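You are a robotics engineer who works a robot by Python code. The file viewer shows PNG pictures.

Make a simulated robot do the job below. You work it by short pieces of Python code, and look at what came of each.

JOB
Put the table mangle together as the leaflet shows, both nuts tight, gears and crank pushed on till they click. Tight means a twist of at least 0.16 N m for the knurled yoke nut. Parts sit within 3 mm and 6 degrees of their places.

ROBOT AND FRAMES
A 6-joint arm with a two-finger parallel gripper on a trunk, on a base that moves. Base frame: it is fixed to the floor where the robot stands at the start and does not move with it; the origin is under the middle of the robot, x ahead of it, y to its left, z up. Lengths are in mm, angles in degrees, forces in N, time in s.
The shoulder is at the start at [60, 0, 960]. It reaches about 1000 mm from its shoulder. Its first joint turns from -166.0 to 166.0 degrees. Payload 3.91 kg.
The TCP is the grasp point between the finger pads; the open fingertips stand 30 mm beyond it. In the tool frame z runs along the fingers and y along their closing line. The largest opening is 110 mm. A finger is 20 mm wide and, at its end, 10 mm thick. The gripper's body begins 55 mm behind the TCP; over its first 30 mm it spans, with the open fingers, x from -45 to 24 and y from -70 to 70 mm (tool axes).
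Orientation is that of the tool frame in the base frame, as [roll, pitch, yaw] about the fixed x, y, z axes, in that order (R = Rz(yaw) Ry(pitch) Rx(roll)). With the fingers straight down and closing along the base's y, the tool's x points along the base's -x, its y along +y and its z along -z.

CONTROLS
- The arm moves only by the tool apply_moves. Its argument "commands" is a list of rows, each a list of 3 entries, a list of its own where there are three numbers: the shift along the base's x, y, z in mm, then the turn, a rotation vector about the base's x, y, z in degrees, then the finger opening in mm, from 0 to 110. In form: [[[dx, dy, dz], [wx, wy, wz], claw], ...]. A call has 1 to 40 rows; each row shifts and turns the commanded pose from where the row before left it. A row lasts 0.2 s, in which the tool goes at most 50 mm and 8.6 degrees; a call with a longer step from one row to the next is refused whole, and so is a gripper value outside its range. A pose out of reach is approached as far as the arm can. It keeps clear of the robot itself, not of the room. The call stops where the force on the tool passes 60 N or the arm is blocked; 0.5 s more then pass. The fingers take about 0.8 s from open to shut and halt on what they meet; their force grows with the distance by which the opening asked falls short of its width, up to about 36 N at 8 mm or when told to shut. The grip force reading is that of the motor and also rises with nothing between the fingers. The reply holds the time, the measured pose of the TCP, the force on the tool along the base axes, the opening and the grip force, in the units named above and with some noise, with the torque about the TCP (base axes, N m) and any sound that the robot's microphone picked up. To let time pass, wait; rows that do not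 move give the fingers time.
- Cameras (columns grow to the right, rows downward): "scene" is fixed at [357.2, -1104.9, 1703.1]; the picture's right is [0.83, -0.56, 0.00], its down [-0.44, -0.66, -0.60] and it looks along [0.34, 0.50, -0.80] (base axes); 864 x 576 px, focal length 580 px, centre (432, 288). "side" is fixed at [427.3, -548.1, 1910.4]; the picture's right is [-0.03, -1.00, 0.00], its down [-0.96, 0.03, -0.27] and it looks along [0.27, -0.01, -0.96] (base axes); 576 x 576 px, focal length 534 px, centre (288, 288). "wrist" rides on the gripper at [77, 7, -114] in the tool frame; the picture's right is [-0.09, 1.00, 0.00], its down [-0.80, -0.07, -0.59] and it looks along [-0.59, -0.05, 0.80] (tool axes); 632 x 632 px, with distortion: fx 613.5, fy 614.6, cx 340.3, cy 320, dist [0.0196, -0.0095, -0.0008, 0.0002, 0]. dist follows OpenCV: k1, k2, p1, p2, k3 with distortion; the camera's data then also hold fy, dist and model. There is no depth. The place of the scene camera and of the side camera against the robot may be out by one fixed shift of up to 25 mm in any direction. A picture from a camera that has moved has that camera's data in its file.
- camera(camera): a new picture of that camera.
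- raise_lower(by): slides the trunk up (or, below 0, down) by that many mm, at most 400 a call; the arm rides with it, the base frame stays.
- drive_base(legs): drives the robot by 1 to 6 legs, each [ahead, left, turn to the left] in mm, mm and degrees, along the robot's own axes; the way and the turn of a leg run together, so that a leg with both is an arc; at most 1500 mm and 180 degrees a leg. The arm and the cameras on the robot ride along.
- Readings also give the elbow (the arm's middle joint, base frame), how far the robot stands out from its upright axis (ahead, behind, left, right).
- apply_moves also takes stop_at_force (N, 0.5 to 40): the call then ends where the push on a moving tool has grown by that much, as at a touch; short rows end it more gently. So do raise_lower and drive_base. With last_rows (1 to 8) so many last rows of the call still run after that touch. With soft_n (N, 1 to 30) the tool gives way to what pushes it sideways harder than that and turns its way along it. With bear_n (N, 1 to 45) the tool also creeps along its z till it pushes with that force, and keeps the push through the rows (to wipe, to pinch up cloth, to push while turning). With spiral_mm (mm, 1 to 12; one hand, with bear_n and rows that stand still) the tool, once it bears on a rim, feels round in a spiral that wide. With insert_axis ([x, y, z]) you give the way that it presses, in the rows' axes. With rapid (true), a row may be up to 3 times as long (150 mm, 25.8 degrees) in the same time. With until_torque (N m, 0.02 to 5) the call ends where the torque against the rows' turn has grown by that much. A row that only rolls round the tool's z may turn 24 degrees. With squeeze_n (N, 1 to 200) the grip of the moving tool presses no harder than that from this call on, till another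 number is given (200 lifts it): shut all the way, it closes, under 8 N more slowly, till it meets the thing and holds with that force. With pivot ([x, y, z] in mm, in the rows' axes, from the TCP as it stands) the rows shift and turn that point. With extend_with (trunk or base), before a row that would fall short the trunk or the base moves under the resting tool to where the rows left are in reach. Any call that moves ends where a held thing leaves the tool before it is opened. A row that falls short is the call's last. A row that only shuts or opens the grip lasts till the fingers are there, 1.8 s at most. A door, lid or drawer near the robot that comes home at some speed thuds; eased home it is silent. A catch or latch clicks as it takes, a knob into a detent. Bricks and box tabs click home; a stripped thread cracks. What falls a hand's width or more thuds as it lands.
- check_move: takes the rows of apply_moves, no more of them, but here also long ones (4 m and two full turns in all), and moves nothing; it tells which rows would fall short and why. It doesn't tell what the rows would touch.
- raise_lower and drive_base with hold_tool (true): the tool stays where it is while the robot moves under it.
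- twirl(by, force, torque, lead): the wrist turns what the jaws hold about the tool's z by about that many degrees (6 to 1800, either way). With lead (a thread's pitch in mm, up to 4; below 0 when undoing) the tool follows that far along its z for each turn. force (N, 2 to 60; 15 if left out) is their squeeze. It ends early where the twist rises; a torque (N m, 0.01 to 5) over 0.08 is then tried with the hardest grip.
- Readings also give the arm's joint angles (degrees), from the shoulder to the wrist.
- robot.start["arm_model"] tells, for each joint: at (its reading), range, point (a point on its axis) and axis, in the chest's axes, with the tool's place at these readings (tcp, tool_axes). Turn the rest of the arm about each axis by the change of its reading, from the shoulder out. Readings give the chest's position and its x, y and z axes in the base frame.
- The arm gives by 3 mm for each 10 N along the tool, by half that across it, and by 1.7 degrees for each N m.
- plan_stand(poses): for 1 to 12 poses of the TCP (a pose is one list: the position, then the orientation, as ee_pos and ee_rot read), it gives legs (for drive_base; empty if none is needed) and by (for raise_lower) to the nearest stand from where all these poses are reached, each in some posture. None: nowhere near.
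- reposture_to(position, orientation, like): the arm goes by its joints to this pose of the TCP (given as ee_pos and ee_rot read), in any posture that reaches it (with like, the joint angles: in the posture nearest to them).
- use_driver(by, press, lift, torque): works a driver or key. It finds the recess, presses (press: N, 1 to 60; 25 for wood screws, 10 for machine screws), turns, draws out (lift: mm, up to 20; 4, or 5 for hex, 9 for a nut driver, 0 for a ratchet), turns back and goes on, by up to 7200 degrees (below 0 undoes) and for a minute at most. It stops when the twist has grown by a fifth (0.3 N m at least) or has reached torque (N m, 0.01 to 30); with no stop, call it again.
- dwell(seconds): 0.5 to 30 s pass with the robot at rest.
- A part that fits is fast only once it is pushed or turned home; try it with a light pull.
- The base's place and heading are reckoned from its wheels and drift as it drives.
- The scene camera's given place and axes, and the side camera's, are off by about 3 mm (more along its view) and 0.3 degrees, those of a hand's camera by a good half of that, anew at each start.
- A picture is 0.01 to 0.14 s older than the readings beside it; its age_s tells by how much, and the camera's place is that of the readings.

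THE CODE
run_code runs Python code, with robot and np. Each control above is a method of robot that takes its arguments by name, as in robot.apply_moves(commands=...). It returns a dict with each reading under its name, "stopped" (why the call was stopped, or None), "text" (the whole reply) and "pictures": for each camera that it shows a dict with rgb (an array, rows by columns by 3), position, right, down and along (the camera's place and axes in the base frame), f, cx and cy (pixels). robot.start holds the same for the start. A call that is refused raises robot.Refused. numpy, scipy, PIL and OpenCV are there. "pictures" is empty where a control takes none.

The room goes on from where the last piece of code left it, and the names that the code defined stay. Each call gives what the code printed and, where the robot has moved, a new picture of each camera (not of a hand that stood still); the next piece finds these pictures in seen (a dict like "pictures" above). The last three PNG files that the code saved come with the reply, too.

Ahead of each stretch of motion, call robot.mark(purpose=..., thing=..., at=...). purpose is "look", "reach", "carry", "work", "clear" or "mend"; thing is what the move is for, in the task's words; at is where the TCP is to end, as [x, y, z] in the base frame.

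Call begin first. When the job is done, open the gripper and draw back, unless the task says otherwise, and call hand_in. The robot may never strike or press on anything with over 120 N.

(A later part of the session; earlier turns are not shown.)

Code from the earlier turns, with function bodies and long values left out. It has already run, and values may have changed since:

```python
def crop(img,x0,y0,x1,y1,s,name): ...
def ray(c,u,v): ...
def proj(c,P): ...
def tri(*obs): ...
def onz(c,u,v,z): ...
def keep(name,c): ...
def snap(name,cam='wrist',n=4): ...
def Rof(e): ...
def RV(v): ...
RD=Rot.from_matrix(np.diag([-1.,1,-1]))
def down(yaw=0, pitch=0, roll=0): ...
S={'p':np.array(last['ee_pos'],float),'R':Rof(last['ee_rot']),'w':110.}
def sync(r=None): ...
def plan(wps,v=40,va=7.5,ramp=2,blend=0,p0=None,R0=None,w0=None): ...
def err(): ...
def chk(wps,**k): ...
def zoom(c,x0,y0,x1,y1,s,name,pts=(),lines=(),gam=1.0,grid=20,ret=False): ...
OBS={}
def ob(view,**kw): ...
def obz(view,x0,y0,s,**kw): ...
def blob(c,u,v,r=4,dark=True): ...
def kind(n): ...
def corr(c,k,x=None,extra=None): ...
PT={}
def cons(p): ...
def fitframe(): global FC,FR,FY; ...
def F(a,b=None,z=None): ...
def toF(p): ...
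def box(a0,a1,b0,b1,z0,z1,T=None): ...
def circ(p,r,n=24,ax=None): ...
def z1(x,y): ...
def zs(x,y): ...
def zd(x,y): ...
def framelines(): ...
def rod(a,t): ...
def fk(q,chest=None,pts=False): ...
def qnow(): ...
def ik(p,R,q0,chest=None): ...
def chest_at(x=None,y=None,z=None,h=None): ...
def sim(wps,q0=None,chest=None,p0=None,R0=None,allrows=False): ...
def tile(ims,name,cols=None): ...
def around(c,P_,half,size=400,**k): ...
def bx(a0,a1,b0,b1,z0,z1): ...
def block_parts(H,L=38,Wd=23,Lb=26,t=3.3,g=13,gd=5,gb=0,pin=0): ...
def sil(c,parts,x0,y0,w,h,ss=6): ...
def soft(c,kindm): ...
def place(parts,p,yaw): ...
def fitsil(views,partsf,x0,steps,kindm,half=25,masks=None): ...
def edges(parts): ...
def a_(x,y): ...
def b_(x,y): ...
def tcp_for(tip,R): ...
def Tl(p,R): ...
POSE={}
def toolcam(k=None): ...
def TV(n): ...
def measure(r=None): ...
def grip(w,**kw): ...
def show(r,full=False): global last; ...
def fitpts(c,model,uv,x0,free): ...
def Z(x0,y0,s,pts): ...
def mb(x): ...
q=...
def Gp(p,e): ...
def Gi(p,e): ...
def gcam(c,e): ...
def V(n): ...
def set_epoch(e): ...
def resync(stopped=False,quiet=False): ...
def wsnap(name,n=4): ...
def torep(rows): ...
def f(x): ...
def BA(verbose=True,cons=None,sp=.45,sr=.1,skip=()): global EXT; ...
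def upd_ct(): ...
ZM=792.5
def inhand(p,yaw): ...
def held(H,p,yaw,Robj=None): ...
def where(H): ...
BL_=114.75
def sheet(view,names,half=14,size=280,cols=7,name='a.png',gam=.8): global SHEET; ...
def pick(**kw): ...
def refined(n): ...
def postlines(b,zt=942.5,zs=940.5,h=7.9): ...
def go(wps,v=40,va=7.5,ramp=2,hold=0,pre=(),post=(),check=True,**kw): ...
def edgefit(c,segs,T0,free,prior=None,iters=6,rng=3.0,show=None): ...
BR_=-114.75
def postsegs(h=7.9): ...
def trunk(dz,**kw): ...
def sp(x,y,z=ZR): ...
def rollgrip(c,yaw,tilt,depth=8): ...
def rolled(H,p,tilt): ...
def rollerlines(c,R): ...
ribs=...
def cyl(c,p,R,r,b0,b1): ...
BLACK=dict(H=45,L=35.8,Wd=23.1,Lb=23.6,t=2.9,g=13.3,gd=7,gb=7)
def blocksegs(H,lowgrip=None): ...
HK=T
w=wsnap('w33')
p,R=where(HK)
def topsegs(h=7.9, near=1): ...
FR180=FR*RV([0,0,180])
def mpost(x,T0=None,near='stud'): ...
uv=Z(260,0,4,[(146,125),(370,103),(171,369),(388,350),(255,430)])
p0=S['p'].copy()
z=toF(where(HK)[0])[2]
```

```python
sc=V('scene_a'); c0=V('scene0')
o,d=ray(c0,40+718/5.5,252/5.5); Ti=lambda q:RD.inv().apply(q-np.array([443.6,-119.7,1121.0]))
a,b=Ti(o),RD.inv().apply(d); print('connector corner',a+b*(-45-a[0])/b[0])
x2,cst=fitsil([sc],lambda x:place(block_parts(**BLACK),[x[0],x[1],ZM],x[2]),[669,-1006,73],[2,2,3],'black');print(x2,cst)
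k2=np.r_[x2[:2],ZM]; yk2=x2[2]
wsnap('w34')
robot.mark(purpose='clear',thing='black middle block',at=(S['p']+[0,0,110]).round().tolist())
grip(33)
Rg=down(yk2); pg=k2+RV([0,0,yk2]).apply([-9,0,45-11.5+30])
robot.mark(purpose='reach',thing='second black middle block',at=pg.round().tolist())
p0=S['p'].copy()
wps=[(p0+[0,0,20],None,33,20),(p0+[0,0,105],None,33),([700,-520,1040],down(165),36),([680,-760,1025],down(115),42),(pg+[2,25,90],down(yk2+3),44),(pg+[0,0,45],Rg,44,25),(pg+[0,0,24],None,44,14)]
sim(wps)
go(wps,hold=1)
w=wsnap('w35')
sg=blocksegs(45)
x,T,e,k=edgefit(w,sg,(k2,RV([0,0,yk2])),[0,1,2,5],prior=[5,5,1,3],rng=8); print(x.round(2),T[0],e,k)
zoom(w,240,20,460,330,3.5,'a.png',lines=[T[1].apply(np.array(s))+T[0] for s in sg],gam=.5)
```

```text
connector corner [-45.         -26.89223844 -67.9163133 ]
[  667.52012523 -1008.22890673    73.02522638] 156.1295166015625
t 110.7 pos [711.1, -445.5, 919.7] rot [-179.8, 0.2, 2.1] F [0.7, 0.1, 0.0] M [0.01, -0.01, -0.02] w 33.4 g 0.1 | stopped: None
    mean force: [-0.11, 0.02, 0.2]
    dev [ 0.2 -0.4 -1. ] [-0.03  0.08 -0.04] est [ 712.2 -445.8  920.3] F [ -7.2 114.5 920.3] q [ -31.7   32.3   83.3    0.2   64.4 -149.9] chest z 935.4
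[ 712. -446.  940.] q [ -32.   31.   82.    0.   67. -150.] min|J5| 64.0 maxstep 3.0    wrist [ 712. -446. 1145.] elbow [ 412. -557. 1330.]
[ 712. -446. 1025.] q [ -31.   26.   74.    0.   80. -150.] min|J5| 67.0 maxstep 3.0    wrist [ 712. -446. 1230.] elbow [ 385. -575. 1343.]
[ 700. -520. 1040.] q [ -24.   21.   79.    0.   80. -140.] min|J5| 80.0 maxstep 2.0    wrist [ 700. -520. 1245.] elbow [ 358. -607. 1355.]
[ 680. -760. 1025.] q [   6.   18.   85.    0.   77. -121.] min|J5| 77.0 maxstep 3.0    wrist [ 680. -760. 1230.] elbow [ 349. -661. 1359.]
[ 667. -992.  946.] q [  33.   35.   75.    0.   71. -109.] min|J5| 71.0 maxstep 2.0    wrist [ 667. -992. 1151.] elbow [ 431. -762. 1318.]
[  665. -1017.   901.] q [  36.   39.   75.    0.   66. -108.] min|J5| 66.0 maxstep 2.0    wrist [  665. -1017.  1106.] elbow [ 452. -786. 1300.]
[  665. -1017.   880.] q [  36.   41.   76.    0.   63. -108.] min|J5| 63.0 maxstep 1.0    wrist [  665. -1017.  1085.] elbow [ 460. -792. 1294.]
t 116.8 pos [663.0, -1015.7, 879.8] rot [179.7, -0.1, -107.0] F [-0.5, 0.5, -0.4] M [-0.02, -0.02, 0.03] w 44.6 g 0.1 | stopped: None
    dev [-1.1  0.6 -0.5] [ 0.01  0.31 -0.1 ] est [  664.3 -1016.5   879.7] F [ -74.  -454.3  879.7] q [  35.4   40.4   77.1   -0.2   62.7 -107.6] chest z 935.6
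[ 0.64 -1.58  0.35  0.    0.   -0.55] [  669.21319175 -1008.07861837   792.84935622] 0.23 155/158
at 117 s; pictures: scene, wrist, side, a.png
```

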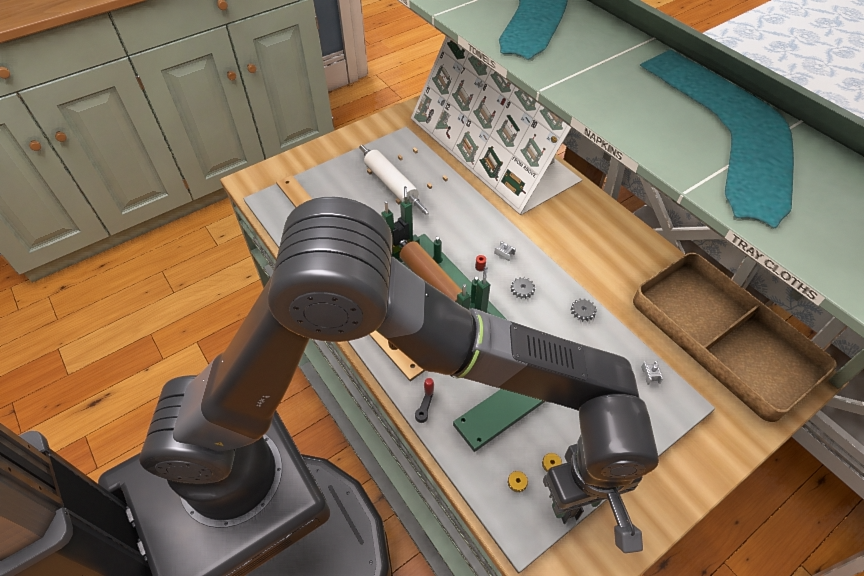

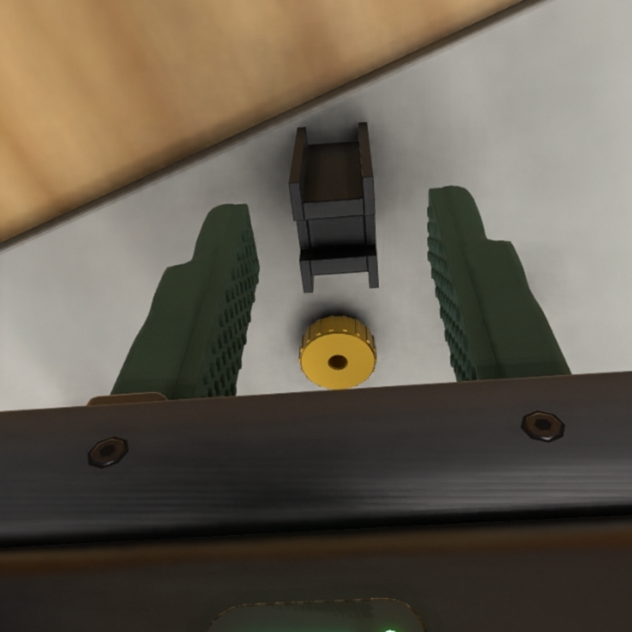

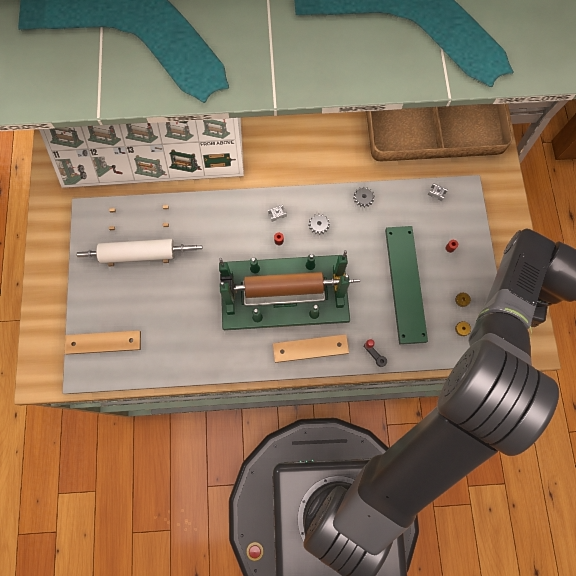

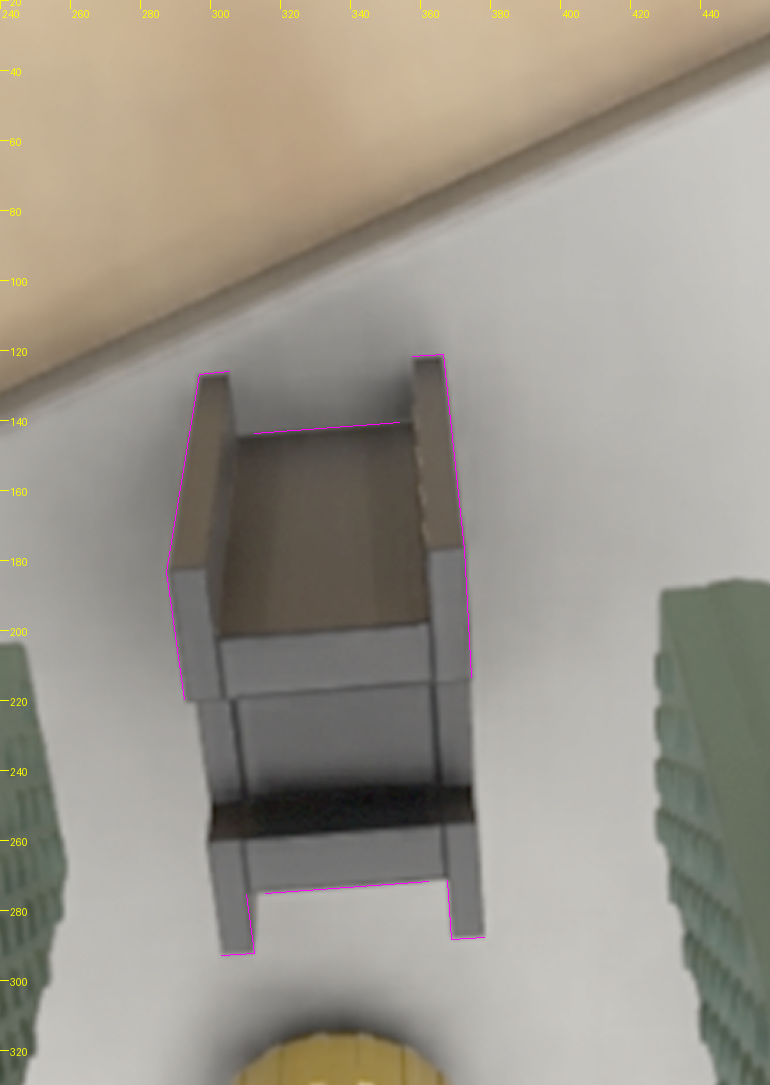

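```python
ob('w35',nut2=blob(w,338,362,14))
k2=T[0]; yk2=yk2+x[5]; Rg=down(yk2); pg=k2+RV([0,0,yk2]).apply([-9,0,64])
pg=pg-(S['tp']-S['p'])
go([(pg+[0,0,9],Rg,38,10),(pg,Rg,34,8)],ramp=1)
grip(0)
w=wsnap('w36'); HK=inhand(k2,yk2); print(HK[0])
t=TV('w36')
x,T,e,k=edgefit(t,sg,HK,[0,1,2,4],prior=[5,5,2,1],rng=6); print(x.round(2),T[0],e,k)
assert e<0.5 and abs(T[0][1])<0.6
HK=(T[0],RD.inv())
robot.mark(purpose='carry',thing='second black middle block',at=held(HK,F(0,BR_,856),FY)[0].round().tolist())
p0=S['p'].copy()
wps=[(p0+[0,0,18],None,0,18),(*held(HK,[690,-880,930],40),0),(*held(HK,F(-2,BR_-45,995),FY+3),0),(*held(HK,F(0,BR_-2,994),FY),0,20),(*held(HK,F(0.8,BR_,985),FY),0,10),(*held(HK,F(0.8,BR_,947),FY),0,12)]
go(wps,hold=1)
w=wsnap('w37'); p,R=where(HK); print(toF(p))
q=proj(w,mpost([0,0,0,8],(F(0,BR_,0),FR),'pin'))
zoom(w,260,20,420,240,5,'a.png',pts=list(q),gam=.5)
```

```text
t 117.9 pos [664.8, -1014.1, 857.4] rot [179.9, -0.1, -107.6] F [0.1, -0.7, -0.3] M [0.01, -0.03, -0.01] w 34.4 g 0.0 | stopped: None
    dev [-1.4  1.2  0.3] [-0.08  0.08 -0.12] est [  666.  -1016.1   857.1] F [ -72.3 -453.9  857.1] q [  35.3   42.2   78.1   -0.1   59.6 -107.1] chest z 935.6
t 118.6 pos [666.0, -1014.8, 856.1] rot [179.8, 0.0, -107.6] F [0.6, 0.1, -0.2] M [0.05, 0.0, 0.02] w 22.4 g 36.0 | stopped: None
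    mean force: [0.3, 0.05, 0.15]
    dev [ 0.4  0.4 -0.6] [ 0.05  0.17 -0.06] est [  666.6 -1016.3   856.7] F [ -71.7 -454.1  856.7] q [  35.2   42.3   78.    -0.1   59.7 -107. ] chest z 935.6
[-8.61457566 -0.16570335 63.83997136]
[-0.7   0.28 -0.43  0.   -0.28  0.  ] [-7.91714746  0.11533746 64.26701384] 0.51 147/158
Traceback (most recent call last):
  File "code72", line 10, in <module>
    assert e<0.5 and abs(T[0][1])<0.6
           ^^^^^^^^^^^^^^^^^^^^^^^^^^
AssertionError
at 119 s; pictures: scene, wrist, side
```

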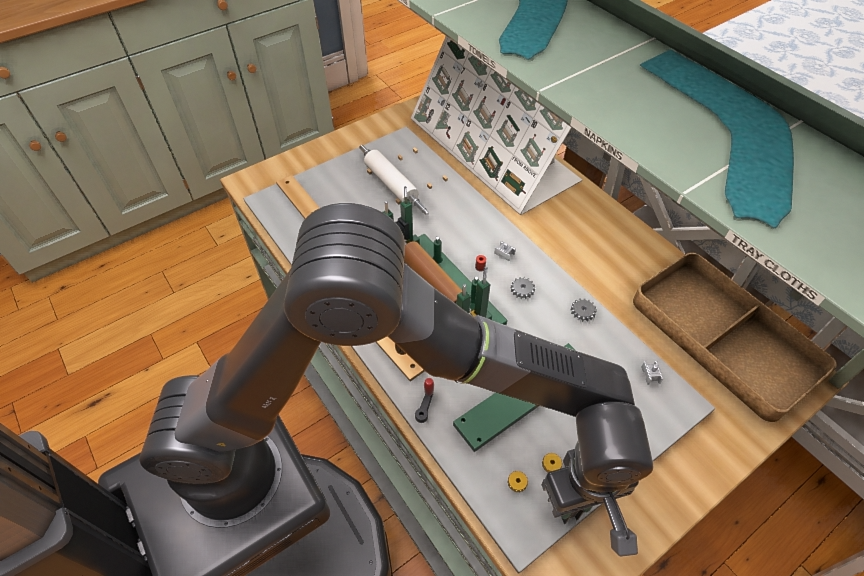

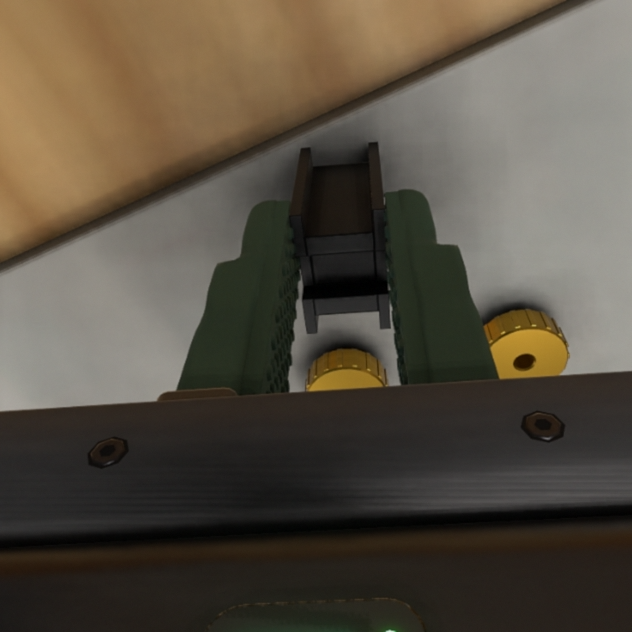

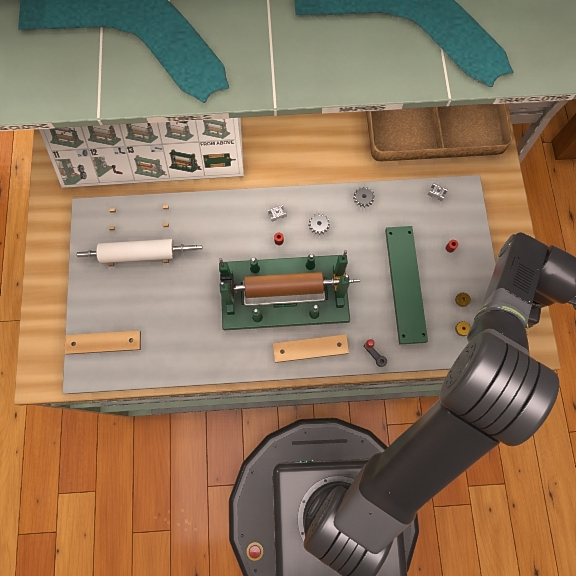

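```python
HK=(T[0],RD.inv())
robot.mark(purpose='carry',thing='second black middle block',at=held(HK,F(0,BR_,856),FY)[0].round().tolist())
p0=S['p'].copy()
wps=[(p0+[0,0,18],None,0,18),(*held(HK,[690,-880,930],40),0),(*held(HK,F(-2,BR_-45,995),FY+3),0),(*held(HK,F(0,BR_-2,994),FY),0,20),(*held(HK,F(0.8,BR_,985),FY),0,10),(*held(HK,F(0.8,BR_,947),FY),0,12)]
go(wps,hold=1)
w=wsnap('w37'); p,R=where(HK); print(toF(p))
q=proj(w,mpost([0,0,0,8],(F(0,BR_,0),FR),'pin'))
zoom(w,260,40,420,240,5,'a.png',pts=list(q),lines=[R.apply(np.array(s))+p for s in sg],gam=.5)
```

```text
t 123.3 pos [719.1, -674.3, 1011.4] rot [-180.0, 0.1, -178.1] F [-0.1, -1.3, 0.2] M [0.01, -0.03, 0.02] w 22.4 g 36.3 | stopped: None
    dev [-0.2 -0.4  0.1] [ 0.05 -0.13  0.02] est [ 719.7 -675.3 1011.3] F [  -7.2 -115.1 1011.3] q [-5.1 22.1 82.   0.  75.7  3.7] chest z 935.6
[   0.77632664 -114.91205695  947.0448793 ]
at 123 s; pictures: scene, wrist, side, a.png
```

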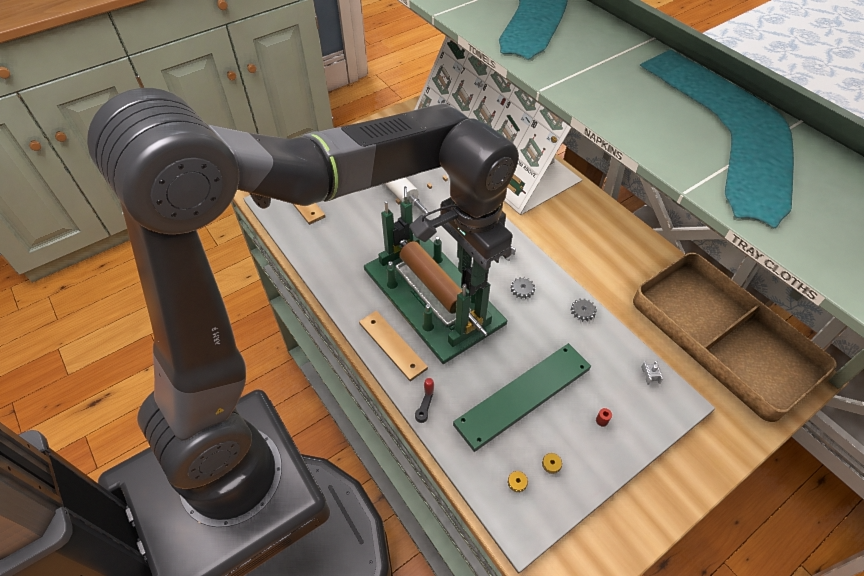

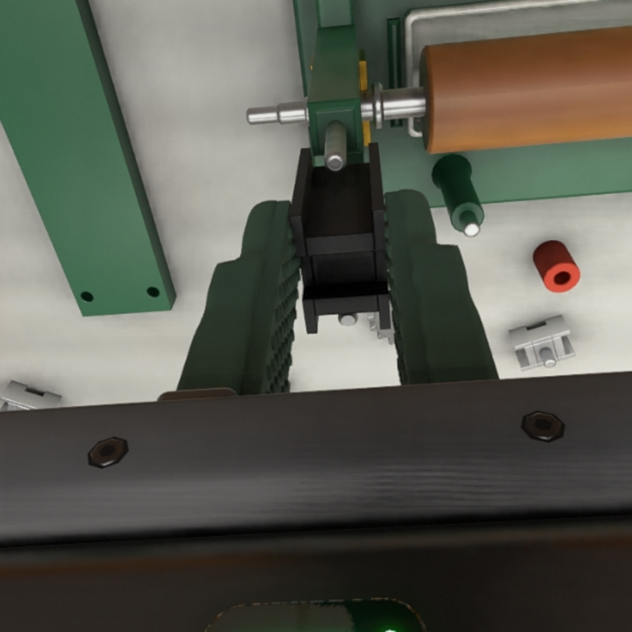

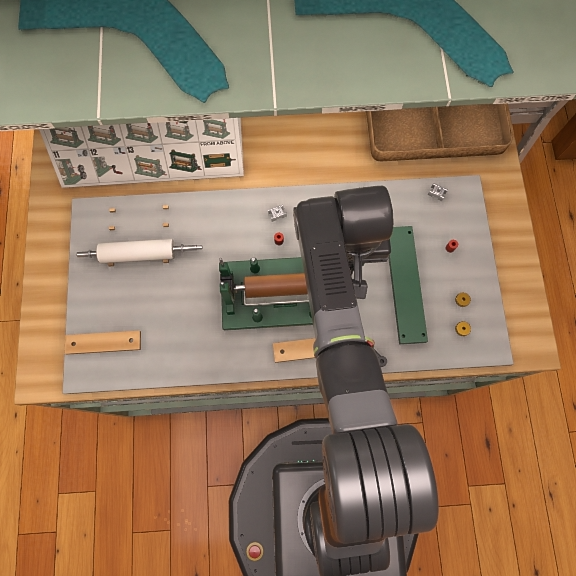

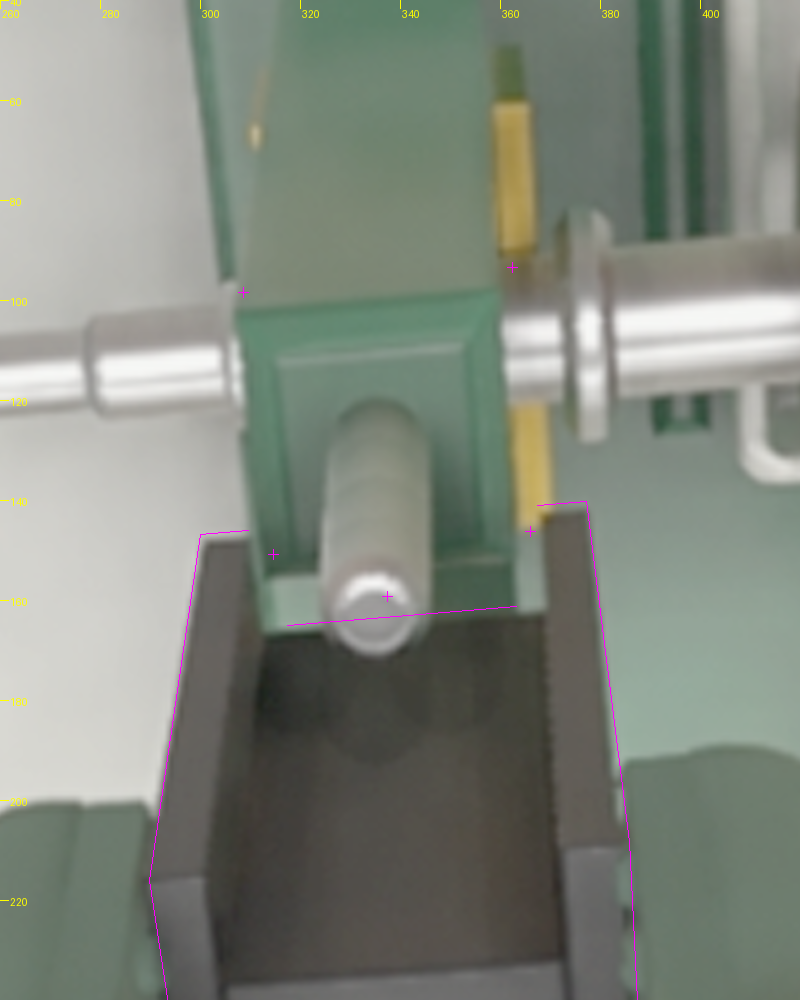

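```python
uv=Z(260,40,5,[(237,312),(500,290),(262,578),(514,555),(374,615)])
x,e=fitpts(w,lambda x:mpost(x,(F(0,BR_,0),FR),'pin'),uv,[0,0,0,8],[0,1,3]); rel=toF(p)-[0,BR_,0]-[x[0],x[1],0]+[0.35,0,0]; print(x.round(2),e,rel.round(2))
obz('w37',260,40,5,pinFR=(374,615)); ob('w37',pegBR=blob(w,472,230,9,dark=False),ykBR=blob(w,87,297,9),ykBL=blob(w,153,292,9),red1=blob(w,562,278,11),sil1=(549.5,363.5))
p0=S['p'].copy(); d=FR.apply([-rel[0],-rel[1],0])
go([(p0+d+[0,0,-2.5],None,0,2.5),(p0+d+[0,0,-14],None,0,3.5),(p0+d+[0,0,-81],None,0,5),(p0+d+[0,0,-96],None,0,2.5)],ramp=1,stop_at_force=13)
print(toF(where(HK)[0]))
```

```text
[ 1.21 -0.83  0.    7.99] 0.6155571907177895 [ -0.09   0.66 947.04]
t 129.0 pos [719.0, -674.1, 922.8] rot [-179.9, 0.3, -178.1] F [-0.6, -0.1, 2.6] M [0.02, -0.24, -0.05] w 22.4 g 35.7 | stopped: stopped in row 24: the force on the tool changed by as much as was asked; the commanded pose now lies on the row's line, as far along as the tool got
    stopped in row 24: the force on the tool changed by as much as was asked; the commanded pose now lies on the row's line, as far along as the tool got
    dev [-0.2  0.2  7.7] [-0.2  -0.31 -0.01] est [ 719.7 -675.6  922.9] F [  -7.3 -115.4  922.9] q [-5.1 27.7 90.  -0.2 61.9  3.8] chest z 935.5
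[   1.03857086 -115.52803439  858.73071288]
at 129 s; pictures: scene, wrist, side
```

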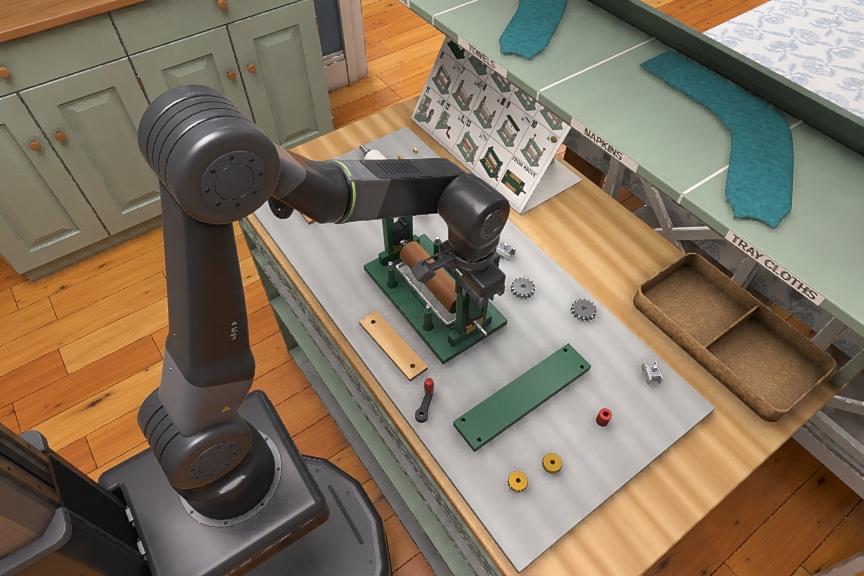

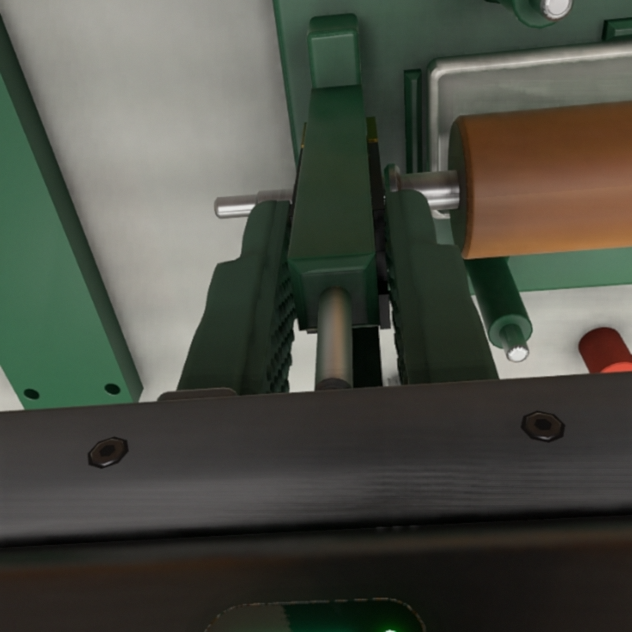

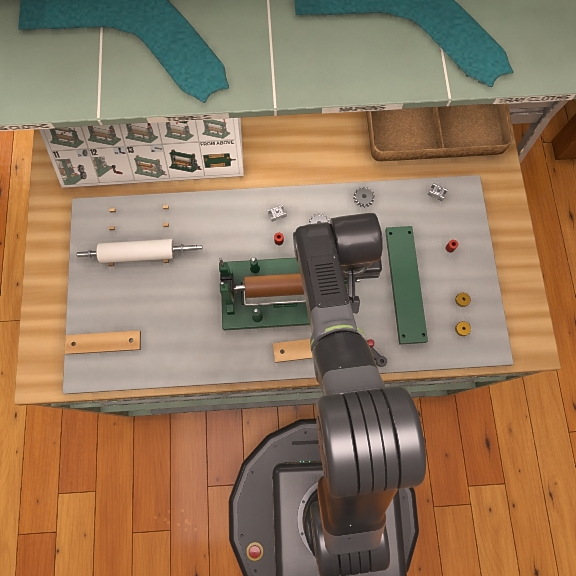

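```python
wsnap('w38')
robot.mark(purpose='clear',thing='second black middle block',at=(S['p']+[0,0,105]).round().tolist())
grip(34)
wsnap('w39')
tile([zoom(V(n),280,100,410,350,3.5,None,ret=True,gam=.5) for n in('w38','w39')],'a.png')
```

```text
t 129.7 pos [719.3, -673.8, 923.0] rot [179.7, -0.1, -178.2] F [-0.2, -1.2, 1.6] M [0.04, -0.1, -0.02] w 34.5 g 0.3 | stopped: None
    mean force: [-0.24, -0.15, 2.52]
    dev [-0.3  0.1  0.3] [ 0.46  0.39 -0.04] est [ 719.6 -675.6  923.1] F [  -7.4 -115.4  923.1] q [-5.  27.9 89.6  0.2 62.5  3.5] chest z 935.6
at 130 s; pictures: scene, wrist, side, a.png
```

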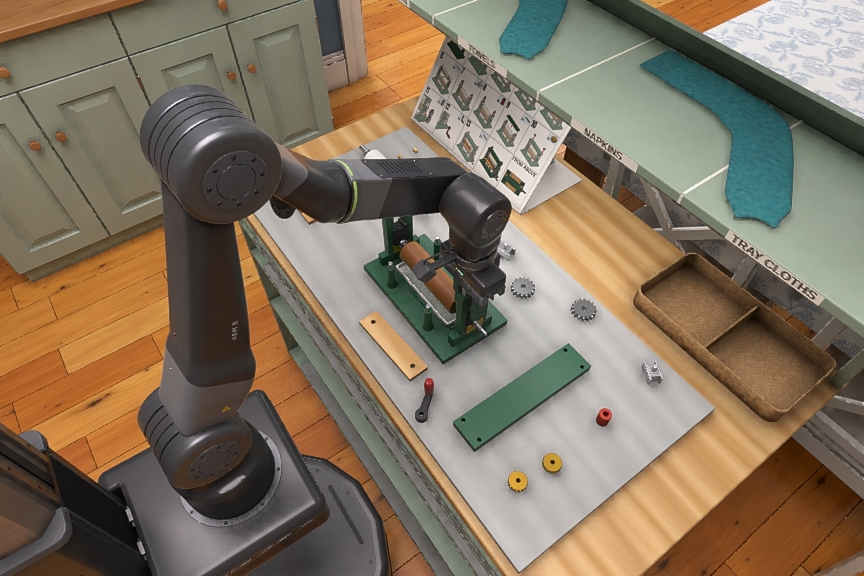

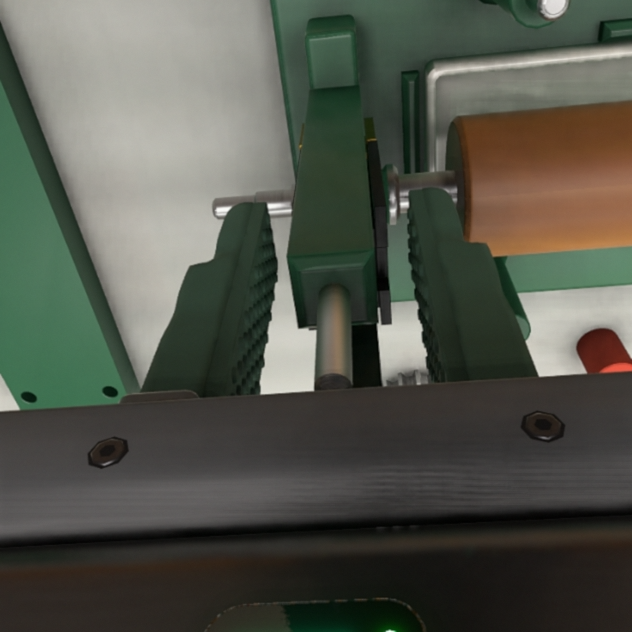

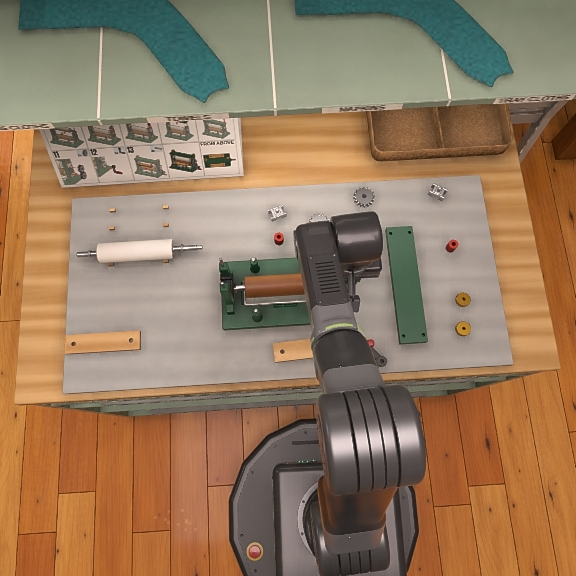

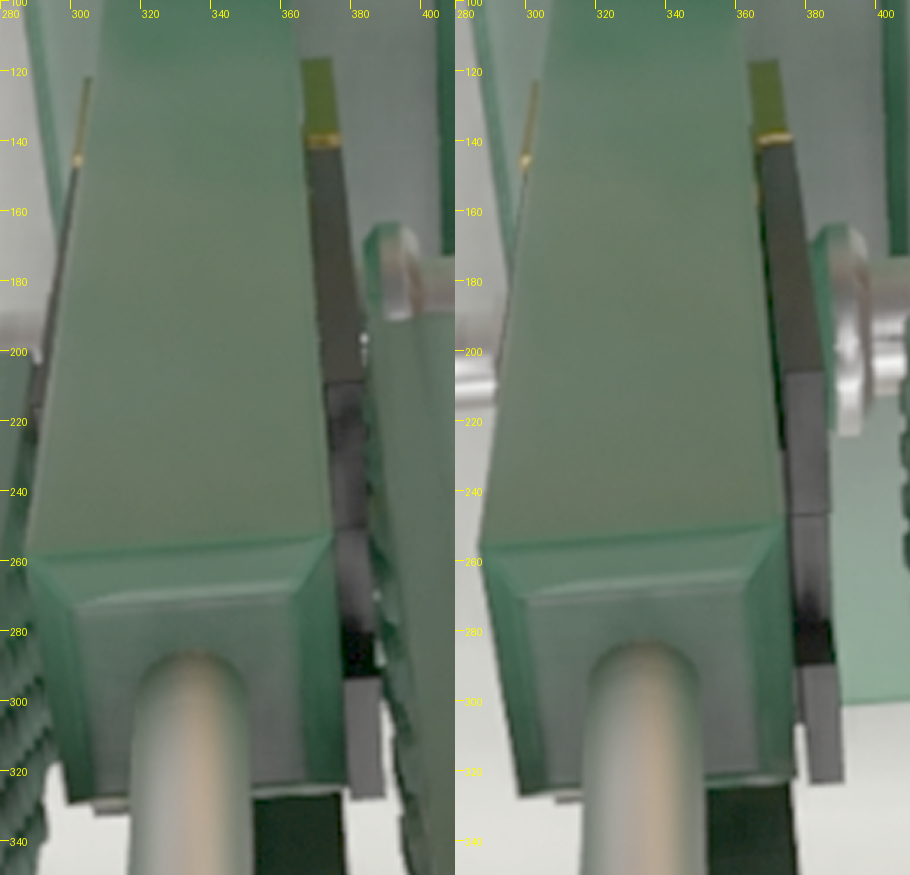

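```python
cw=np.array([821.6,-242.0,814.6]); pg,Rg=rollgrip(cw,1.87,0,depth=9)
robot.mark(purpose='reach',thing='white roller',at=pg.round().tolist())
p0=S['p'].copy()
wps=[(p0+[0,0,20],None,34,20),(p0+[0,0,105],None,34),([740,-590,1040],down(20),45),([790,-380,1020],down(65),60),(pg+[0,0,110],Rg,64,30)]
go(wps,hold=1)
w=wsnap('w40')
RW_=RV([0,0,1.87]); sgs=cyl(w,cw,RW_,22,-30,25)+cyl(w,cw,RW_,22,25,72)+cyl(w,cw,RW_,6,106,124)
x,T,e,k=edgefit(w,sgs,(cw,RW_),[0,2,5],prior=[5,2,1],rng=6); print(x.round(2),T[0],e,k)
zoom(w,270,200,440,380,5,'a.png',lines=rollerlines(*T),gam=1.2)
```

```text
t 134.7 pos [821.1, -242.2, 943.4] rot [-179.9, -0.4, -88.6] F [-0.1, -0.2, -0.8] M [0.01, 0.02, 0.03] w 62.7 g 0.0 | stopped: None
    dev [ 0.4 -1.4 -2.3] [-0.47 -0.09 -0.44] est [ 821.8 -242.8  944.3] F [109.2 313.8 944.3] q [-41.2  56.7  35.5  -0.4  88.  -49.7] chest z 936.4
[ 2.12  0.   -0.54  0.    0.    0.02] [ 823.72304583 -241.93068414  814.06006969] 0.15 234/240
at 135 s; pictures: scene, wrist, side, a.png
```

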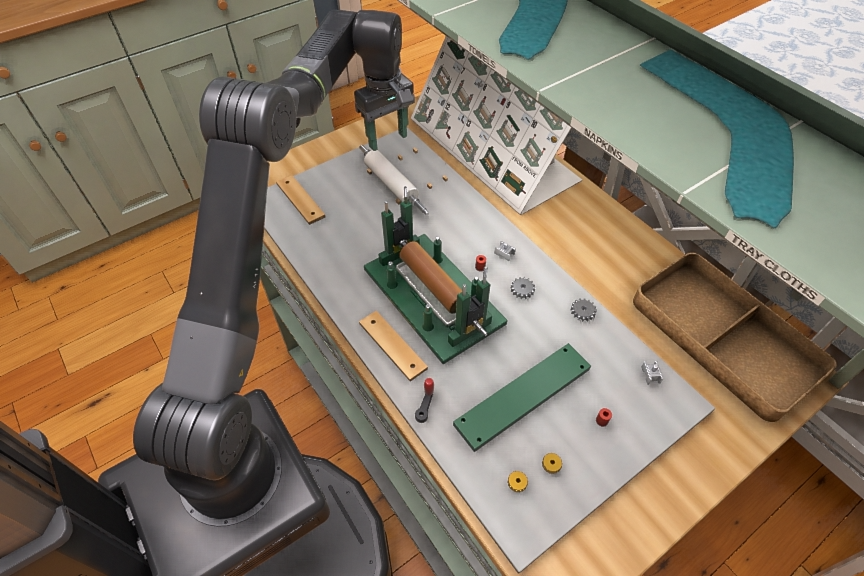

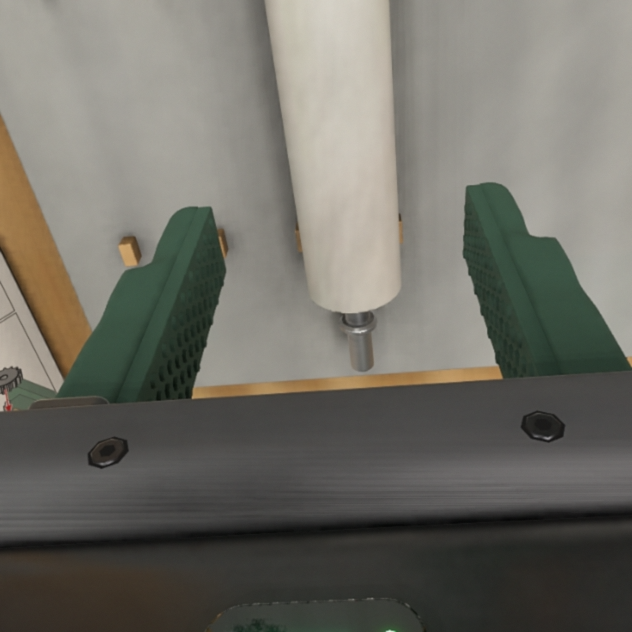

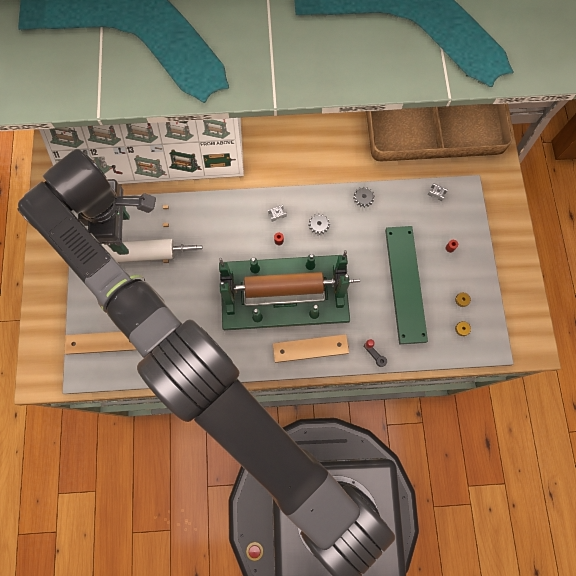

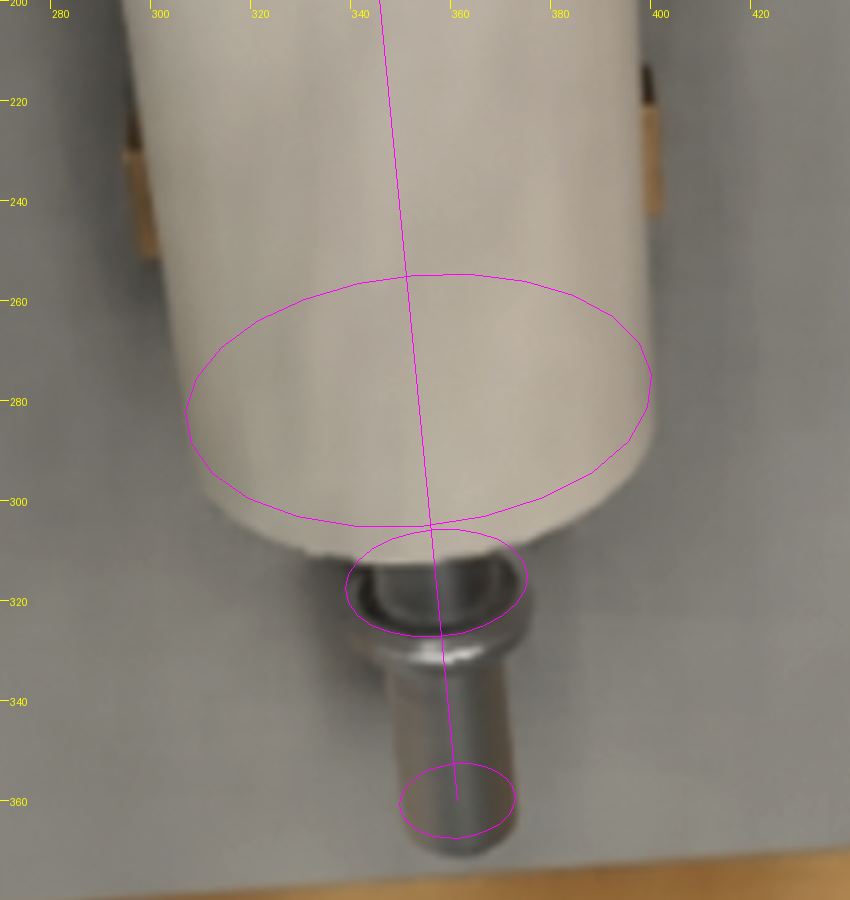

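```python
cw=np.array([823.5,-240.3,814.3]); pg,Rg=rollgrip(cw,1.88,0,depth=9)
go([(pg+[0,0,30],Rg,60,30),(pg,Rg,56,12)])
grip(0)
w=wsnap('w41'); HW=inhand(cw,1.88); print(HW[0])
HW=(np.array([HW[0][0],0,HW[0][2]]),down(90).inv())
robot.mark(purpose='carry',thing='white roller',at=held(HW,F(0,0,902),FY)[0].round().tolist())
p0=S['p'].copy()
wps=[(p0+[0,0,22],None,0,15),(*rolled(HW,[810,-275,1005],0),0),(*rolled(HW,F(45,60,1018),0),0),(*rolled(HW,F(2,3,1016),0),0,25),(*rolled(HW,F(0.5,0,1002),0),0,15),(*rolled(HW,F(0.5,0,945),0),0,25),(*rolled(HW,F(0.5,0,914),0),0,12)]
go(wps,hold=1)
w=wsnap('w42'); p,R=where(HW); print(toF(p))
sd2=corr(snap('side_t','side',6),'side'); sc2=corr(snap('scene_t','scene',6),'scene')
def rollerlines(c,R,end=-146):
    ax=R*RV([90,0,0]); L=[]
    for b,r in((80,22),(-80,22),(100.6,9),(-100.6,9),(128,6),(end,5)): L.append(circ(c+R.apply([0,b,0]),r,ax=ax))
    return L
L=rollerlines(p,R)+[F(np.array([(-12,s*103.2,901.8),(12,s*103.2,901.8)])) for s in(-1,1)]
tile([around(c,F(0,s*112,905),24,480,gam=.75,lines=l) for l in((),L) for c,s in((sd2,1),(sd2,-1),(sc2,-1))],'a.png',3)
for n in('w42',):
    x,T,e,k=edgefit(V(n),ribs,(F(0,0,-1.4),FR),[0,1,2],prior=[5,5,1],rng=4); print(n,x.round(2),e,k,'roller',toF(POSE[n][0]+POSE[n][1].apply(HW[0]))-x[:3])
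```

```text
t 137.1 pos [822.5, -238.0, 834.0] rot [179.8, -0.3, -88.2] F [-0.2, -0.2, -0.3] M [0.0, 0.0, -0.01] w 55.6 g 0.1 | stopped: None
    dev [ 0.   0.8 -1.5] [-0.33  0.15 -0.1 ] est [ 823.5 -239.8  834.5] F [111.  316.7 834.5] q [-41.3  62.5  42.   -0.2  75.7 -49.9] chest z 936.4
t 138.1 pos [821.1, -236.7, 832.8] rot [179.8, -0.2, -88.2] F [-2.0, -1.1, 0.2] M [0.05, 0.06, -0.01] w 43.3 g 35.6 | stopped: None
    mean force: [-0.81, 0.32, 0.2]
    dev [-0.7  1.2 -1.9] [-0.13  0.12 -0.06] est [ 823.1 -239.4  833.9] F [110.6 317.1 833.9] q [-41.3  62.6  41.9  -0.1  75.6 -50. ] chest z 936.4
[ 0.81425927 -0.40435806 19.57703458]
t 142.9 pos [724.2, -558.8, 931.7] rot [180.0, -0.1, -88.1] F [-1.0, 1.1, -4.6] M [0.03, 0.0, -0.03] w 43.3 g 35.5 | stopped: None
    dev [ 1.7 -0.6 -1.8] [-0.04  0.01 -0.03] est [ 724.5 -559.5  932.6] F [  1.4   0.5 932.6] q [-19.   28.8  86.4   0.   64.7 -72.3] chest z 936.2
[  1.42713095  -0.36652335 912.99054047]
w42 [ 0.67 -1.18  0.24  0.    0.    0.  ] 0.21 162/182 roller [  0.75286314   0.80933219 912.74681753]
at 143 s; pictures: scene, wrist, side, a.png
```

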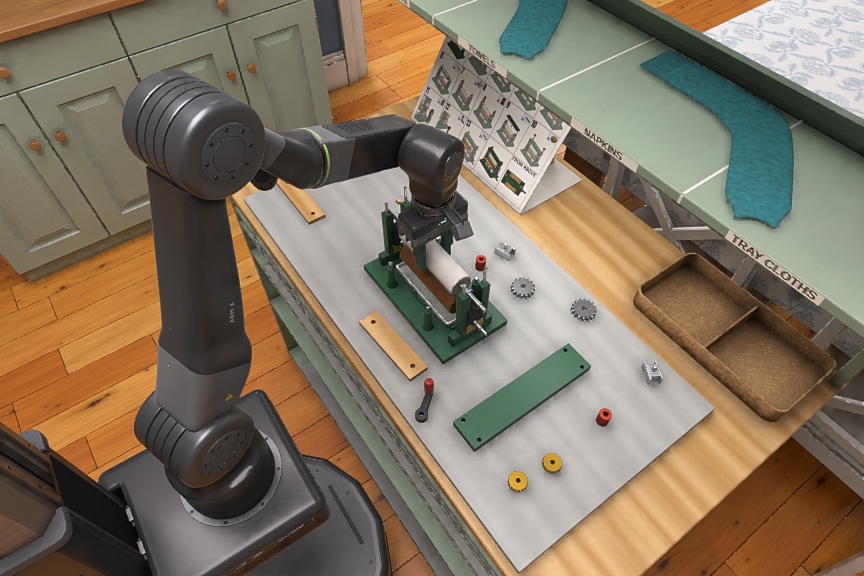

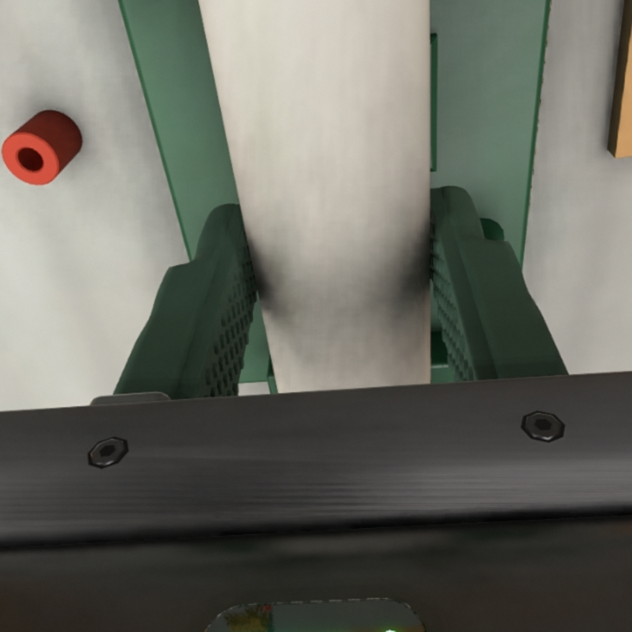

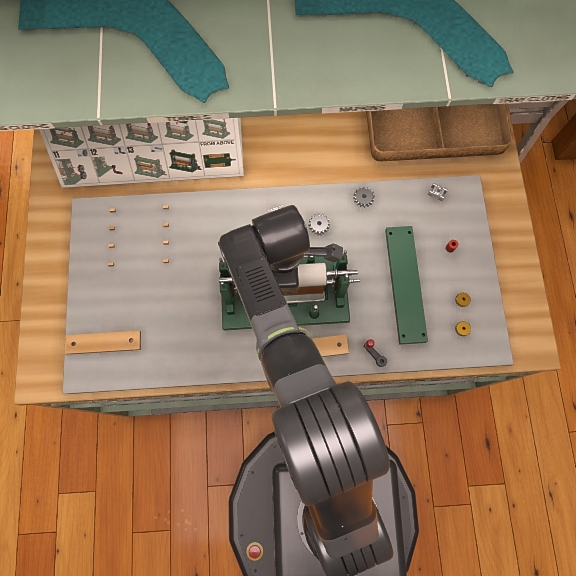

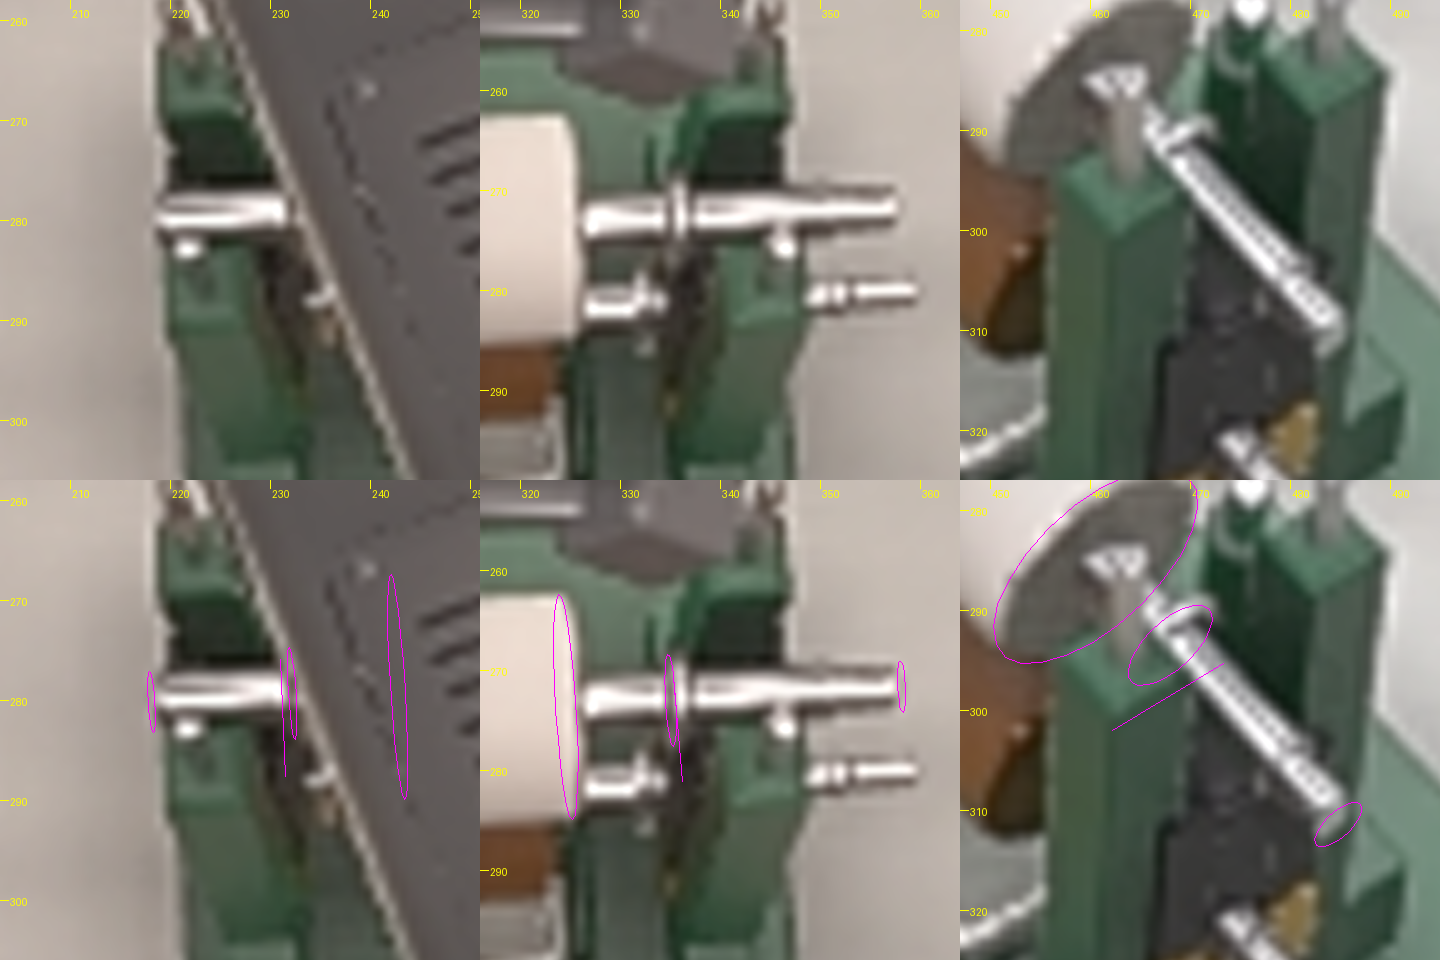

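```python
p0=S['p'].copy()
go([(p0+FR.apply([-0.5,1.5,-2]),None,0,2),(p0+FR.apply([-0.5,1.5,-17]),None,0,2.5)],ramp=1,stop_at_force=12)
print(toF(where(HW)[0]))
```

```text
t 144.8 pos [722.7, -556.9, 919.2] rot [-179.9, -0.2, -88.1] F [0.7, -0.5, 4.3] M [-0.15, 0.0, -0.04] w 43.3 g 35.7 | stopped: None
    dev [ 0.2 -0.4  3.4] [-0.17 -0.07 -0.05] est [ 723.6 -558.1  918. ] F [  0.5   2.  918. ] q [-19.1  29.7  87.6  -0.2  62.6 -72.1] chest z 936.4
[  0.5149991    1.09374854 898.43875586]
at 145 s; pictures: scene, wrist, side
```

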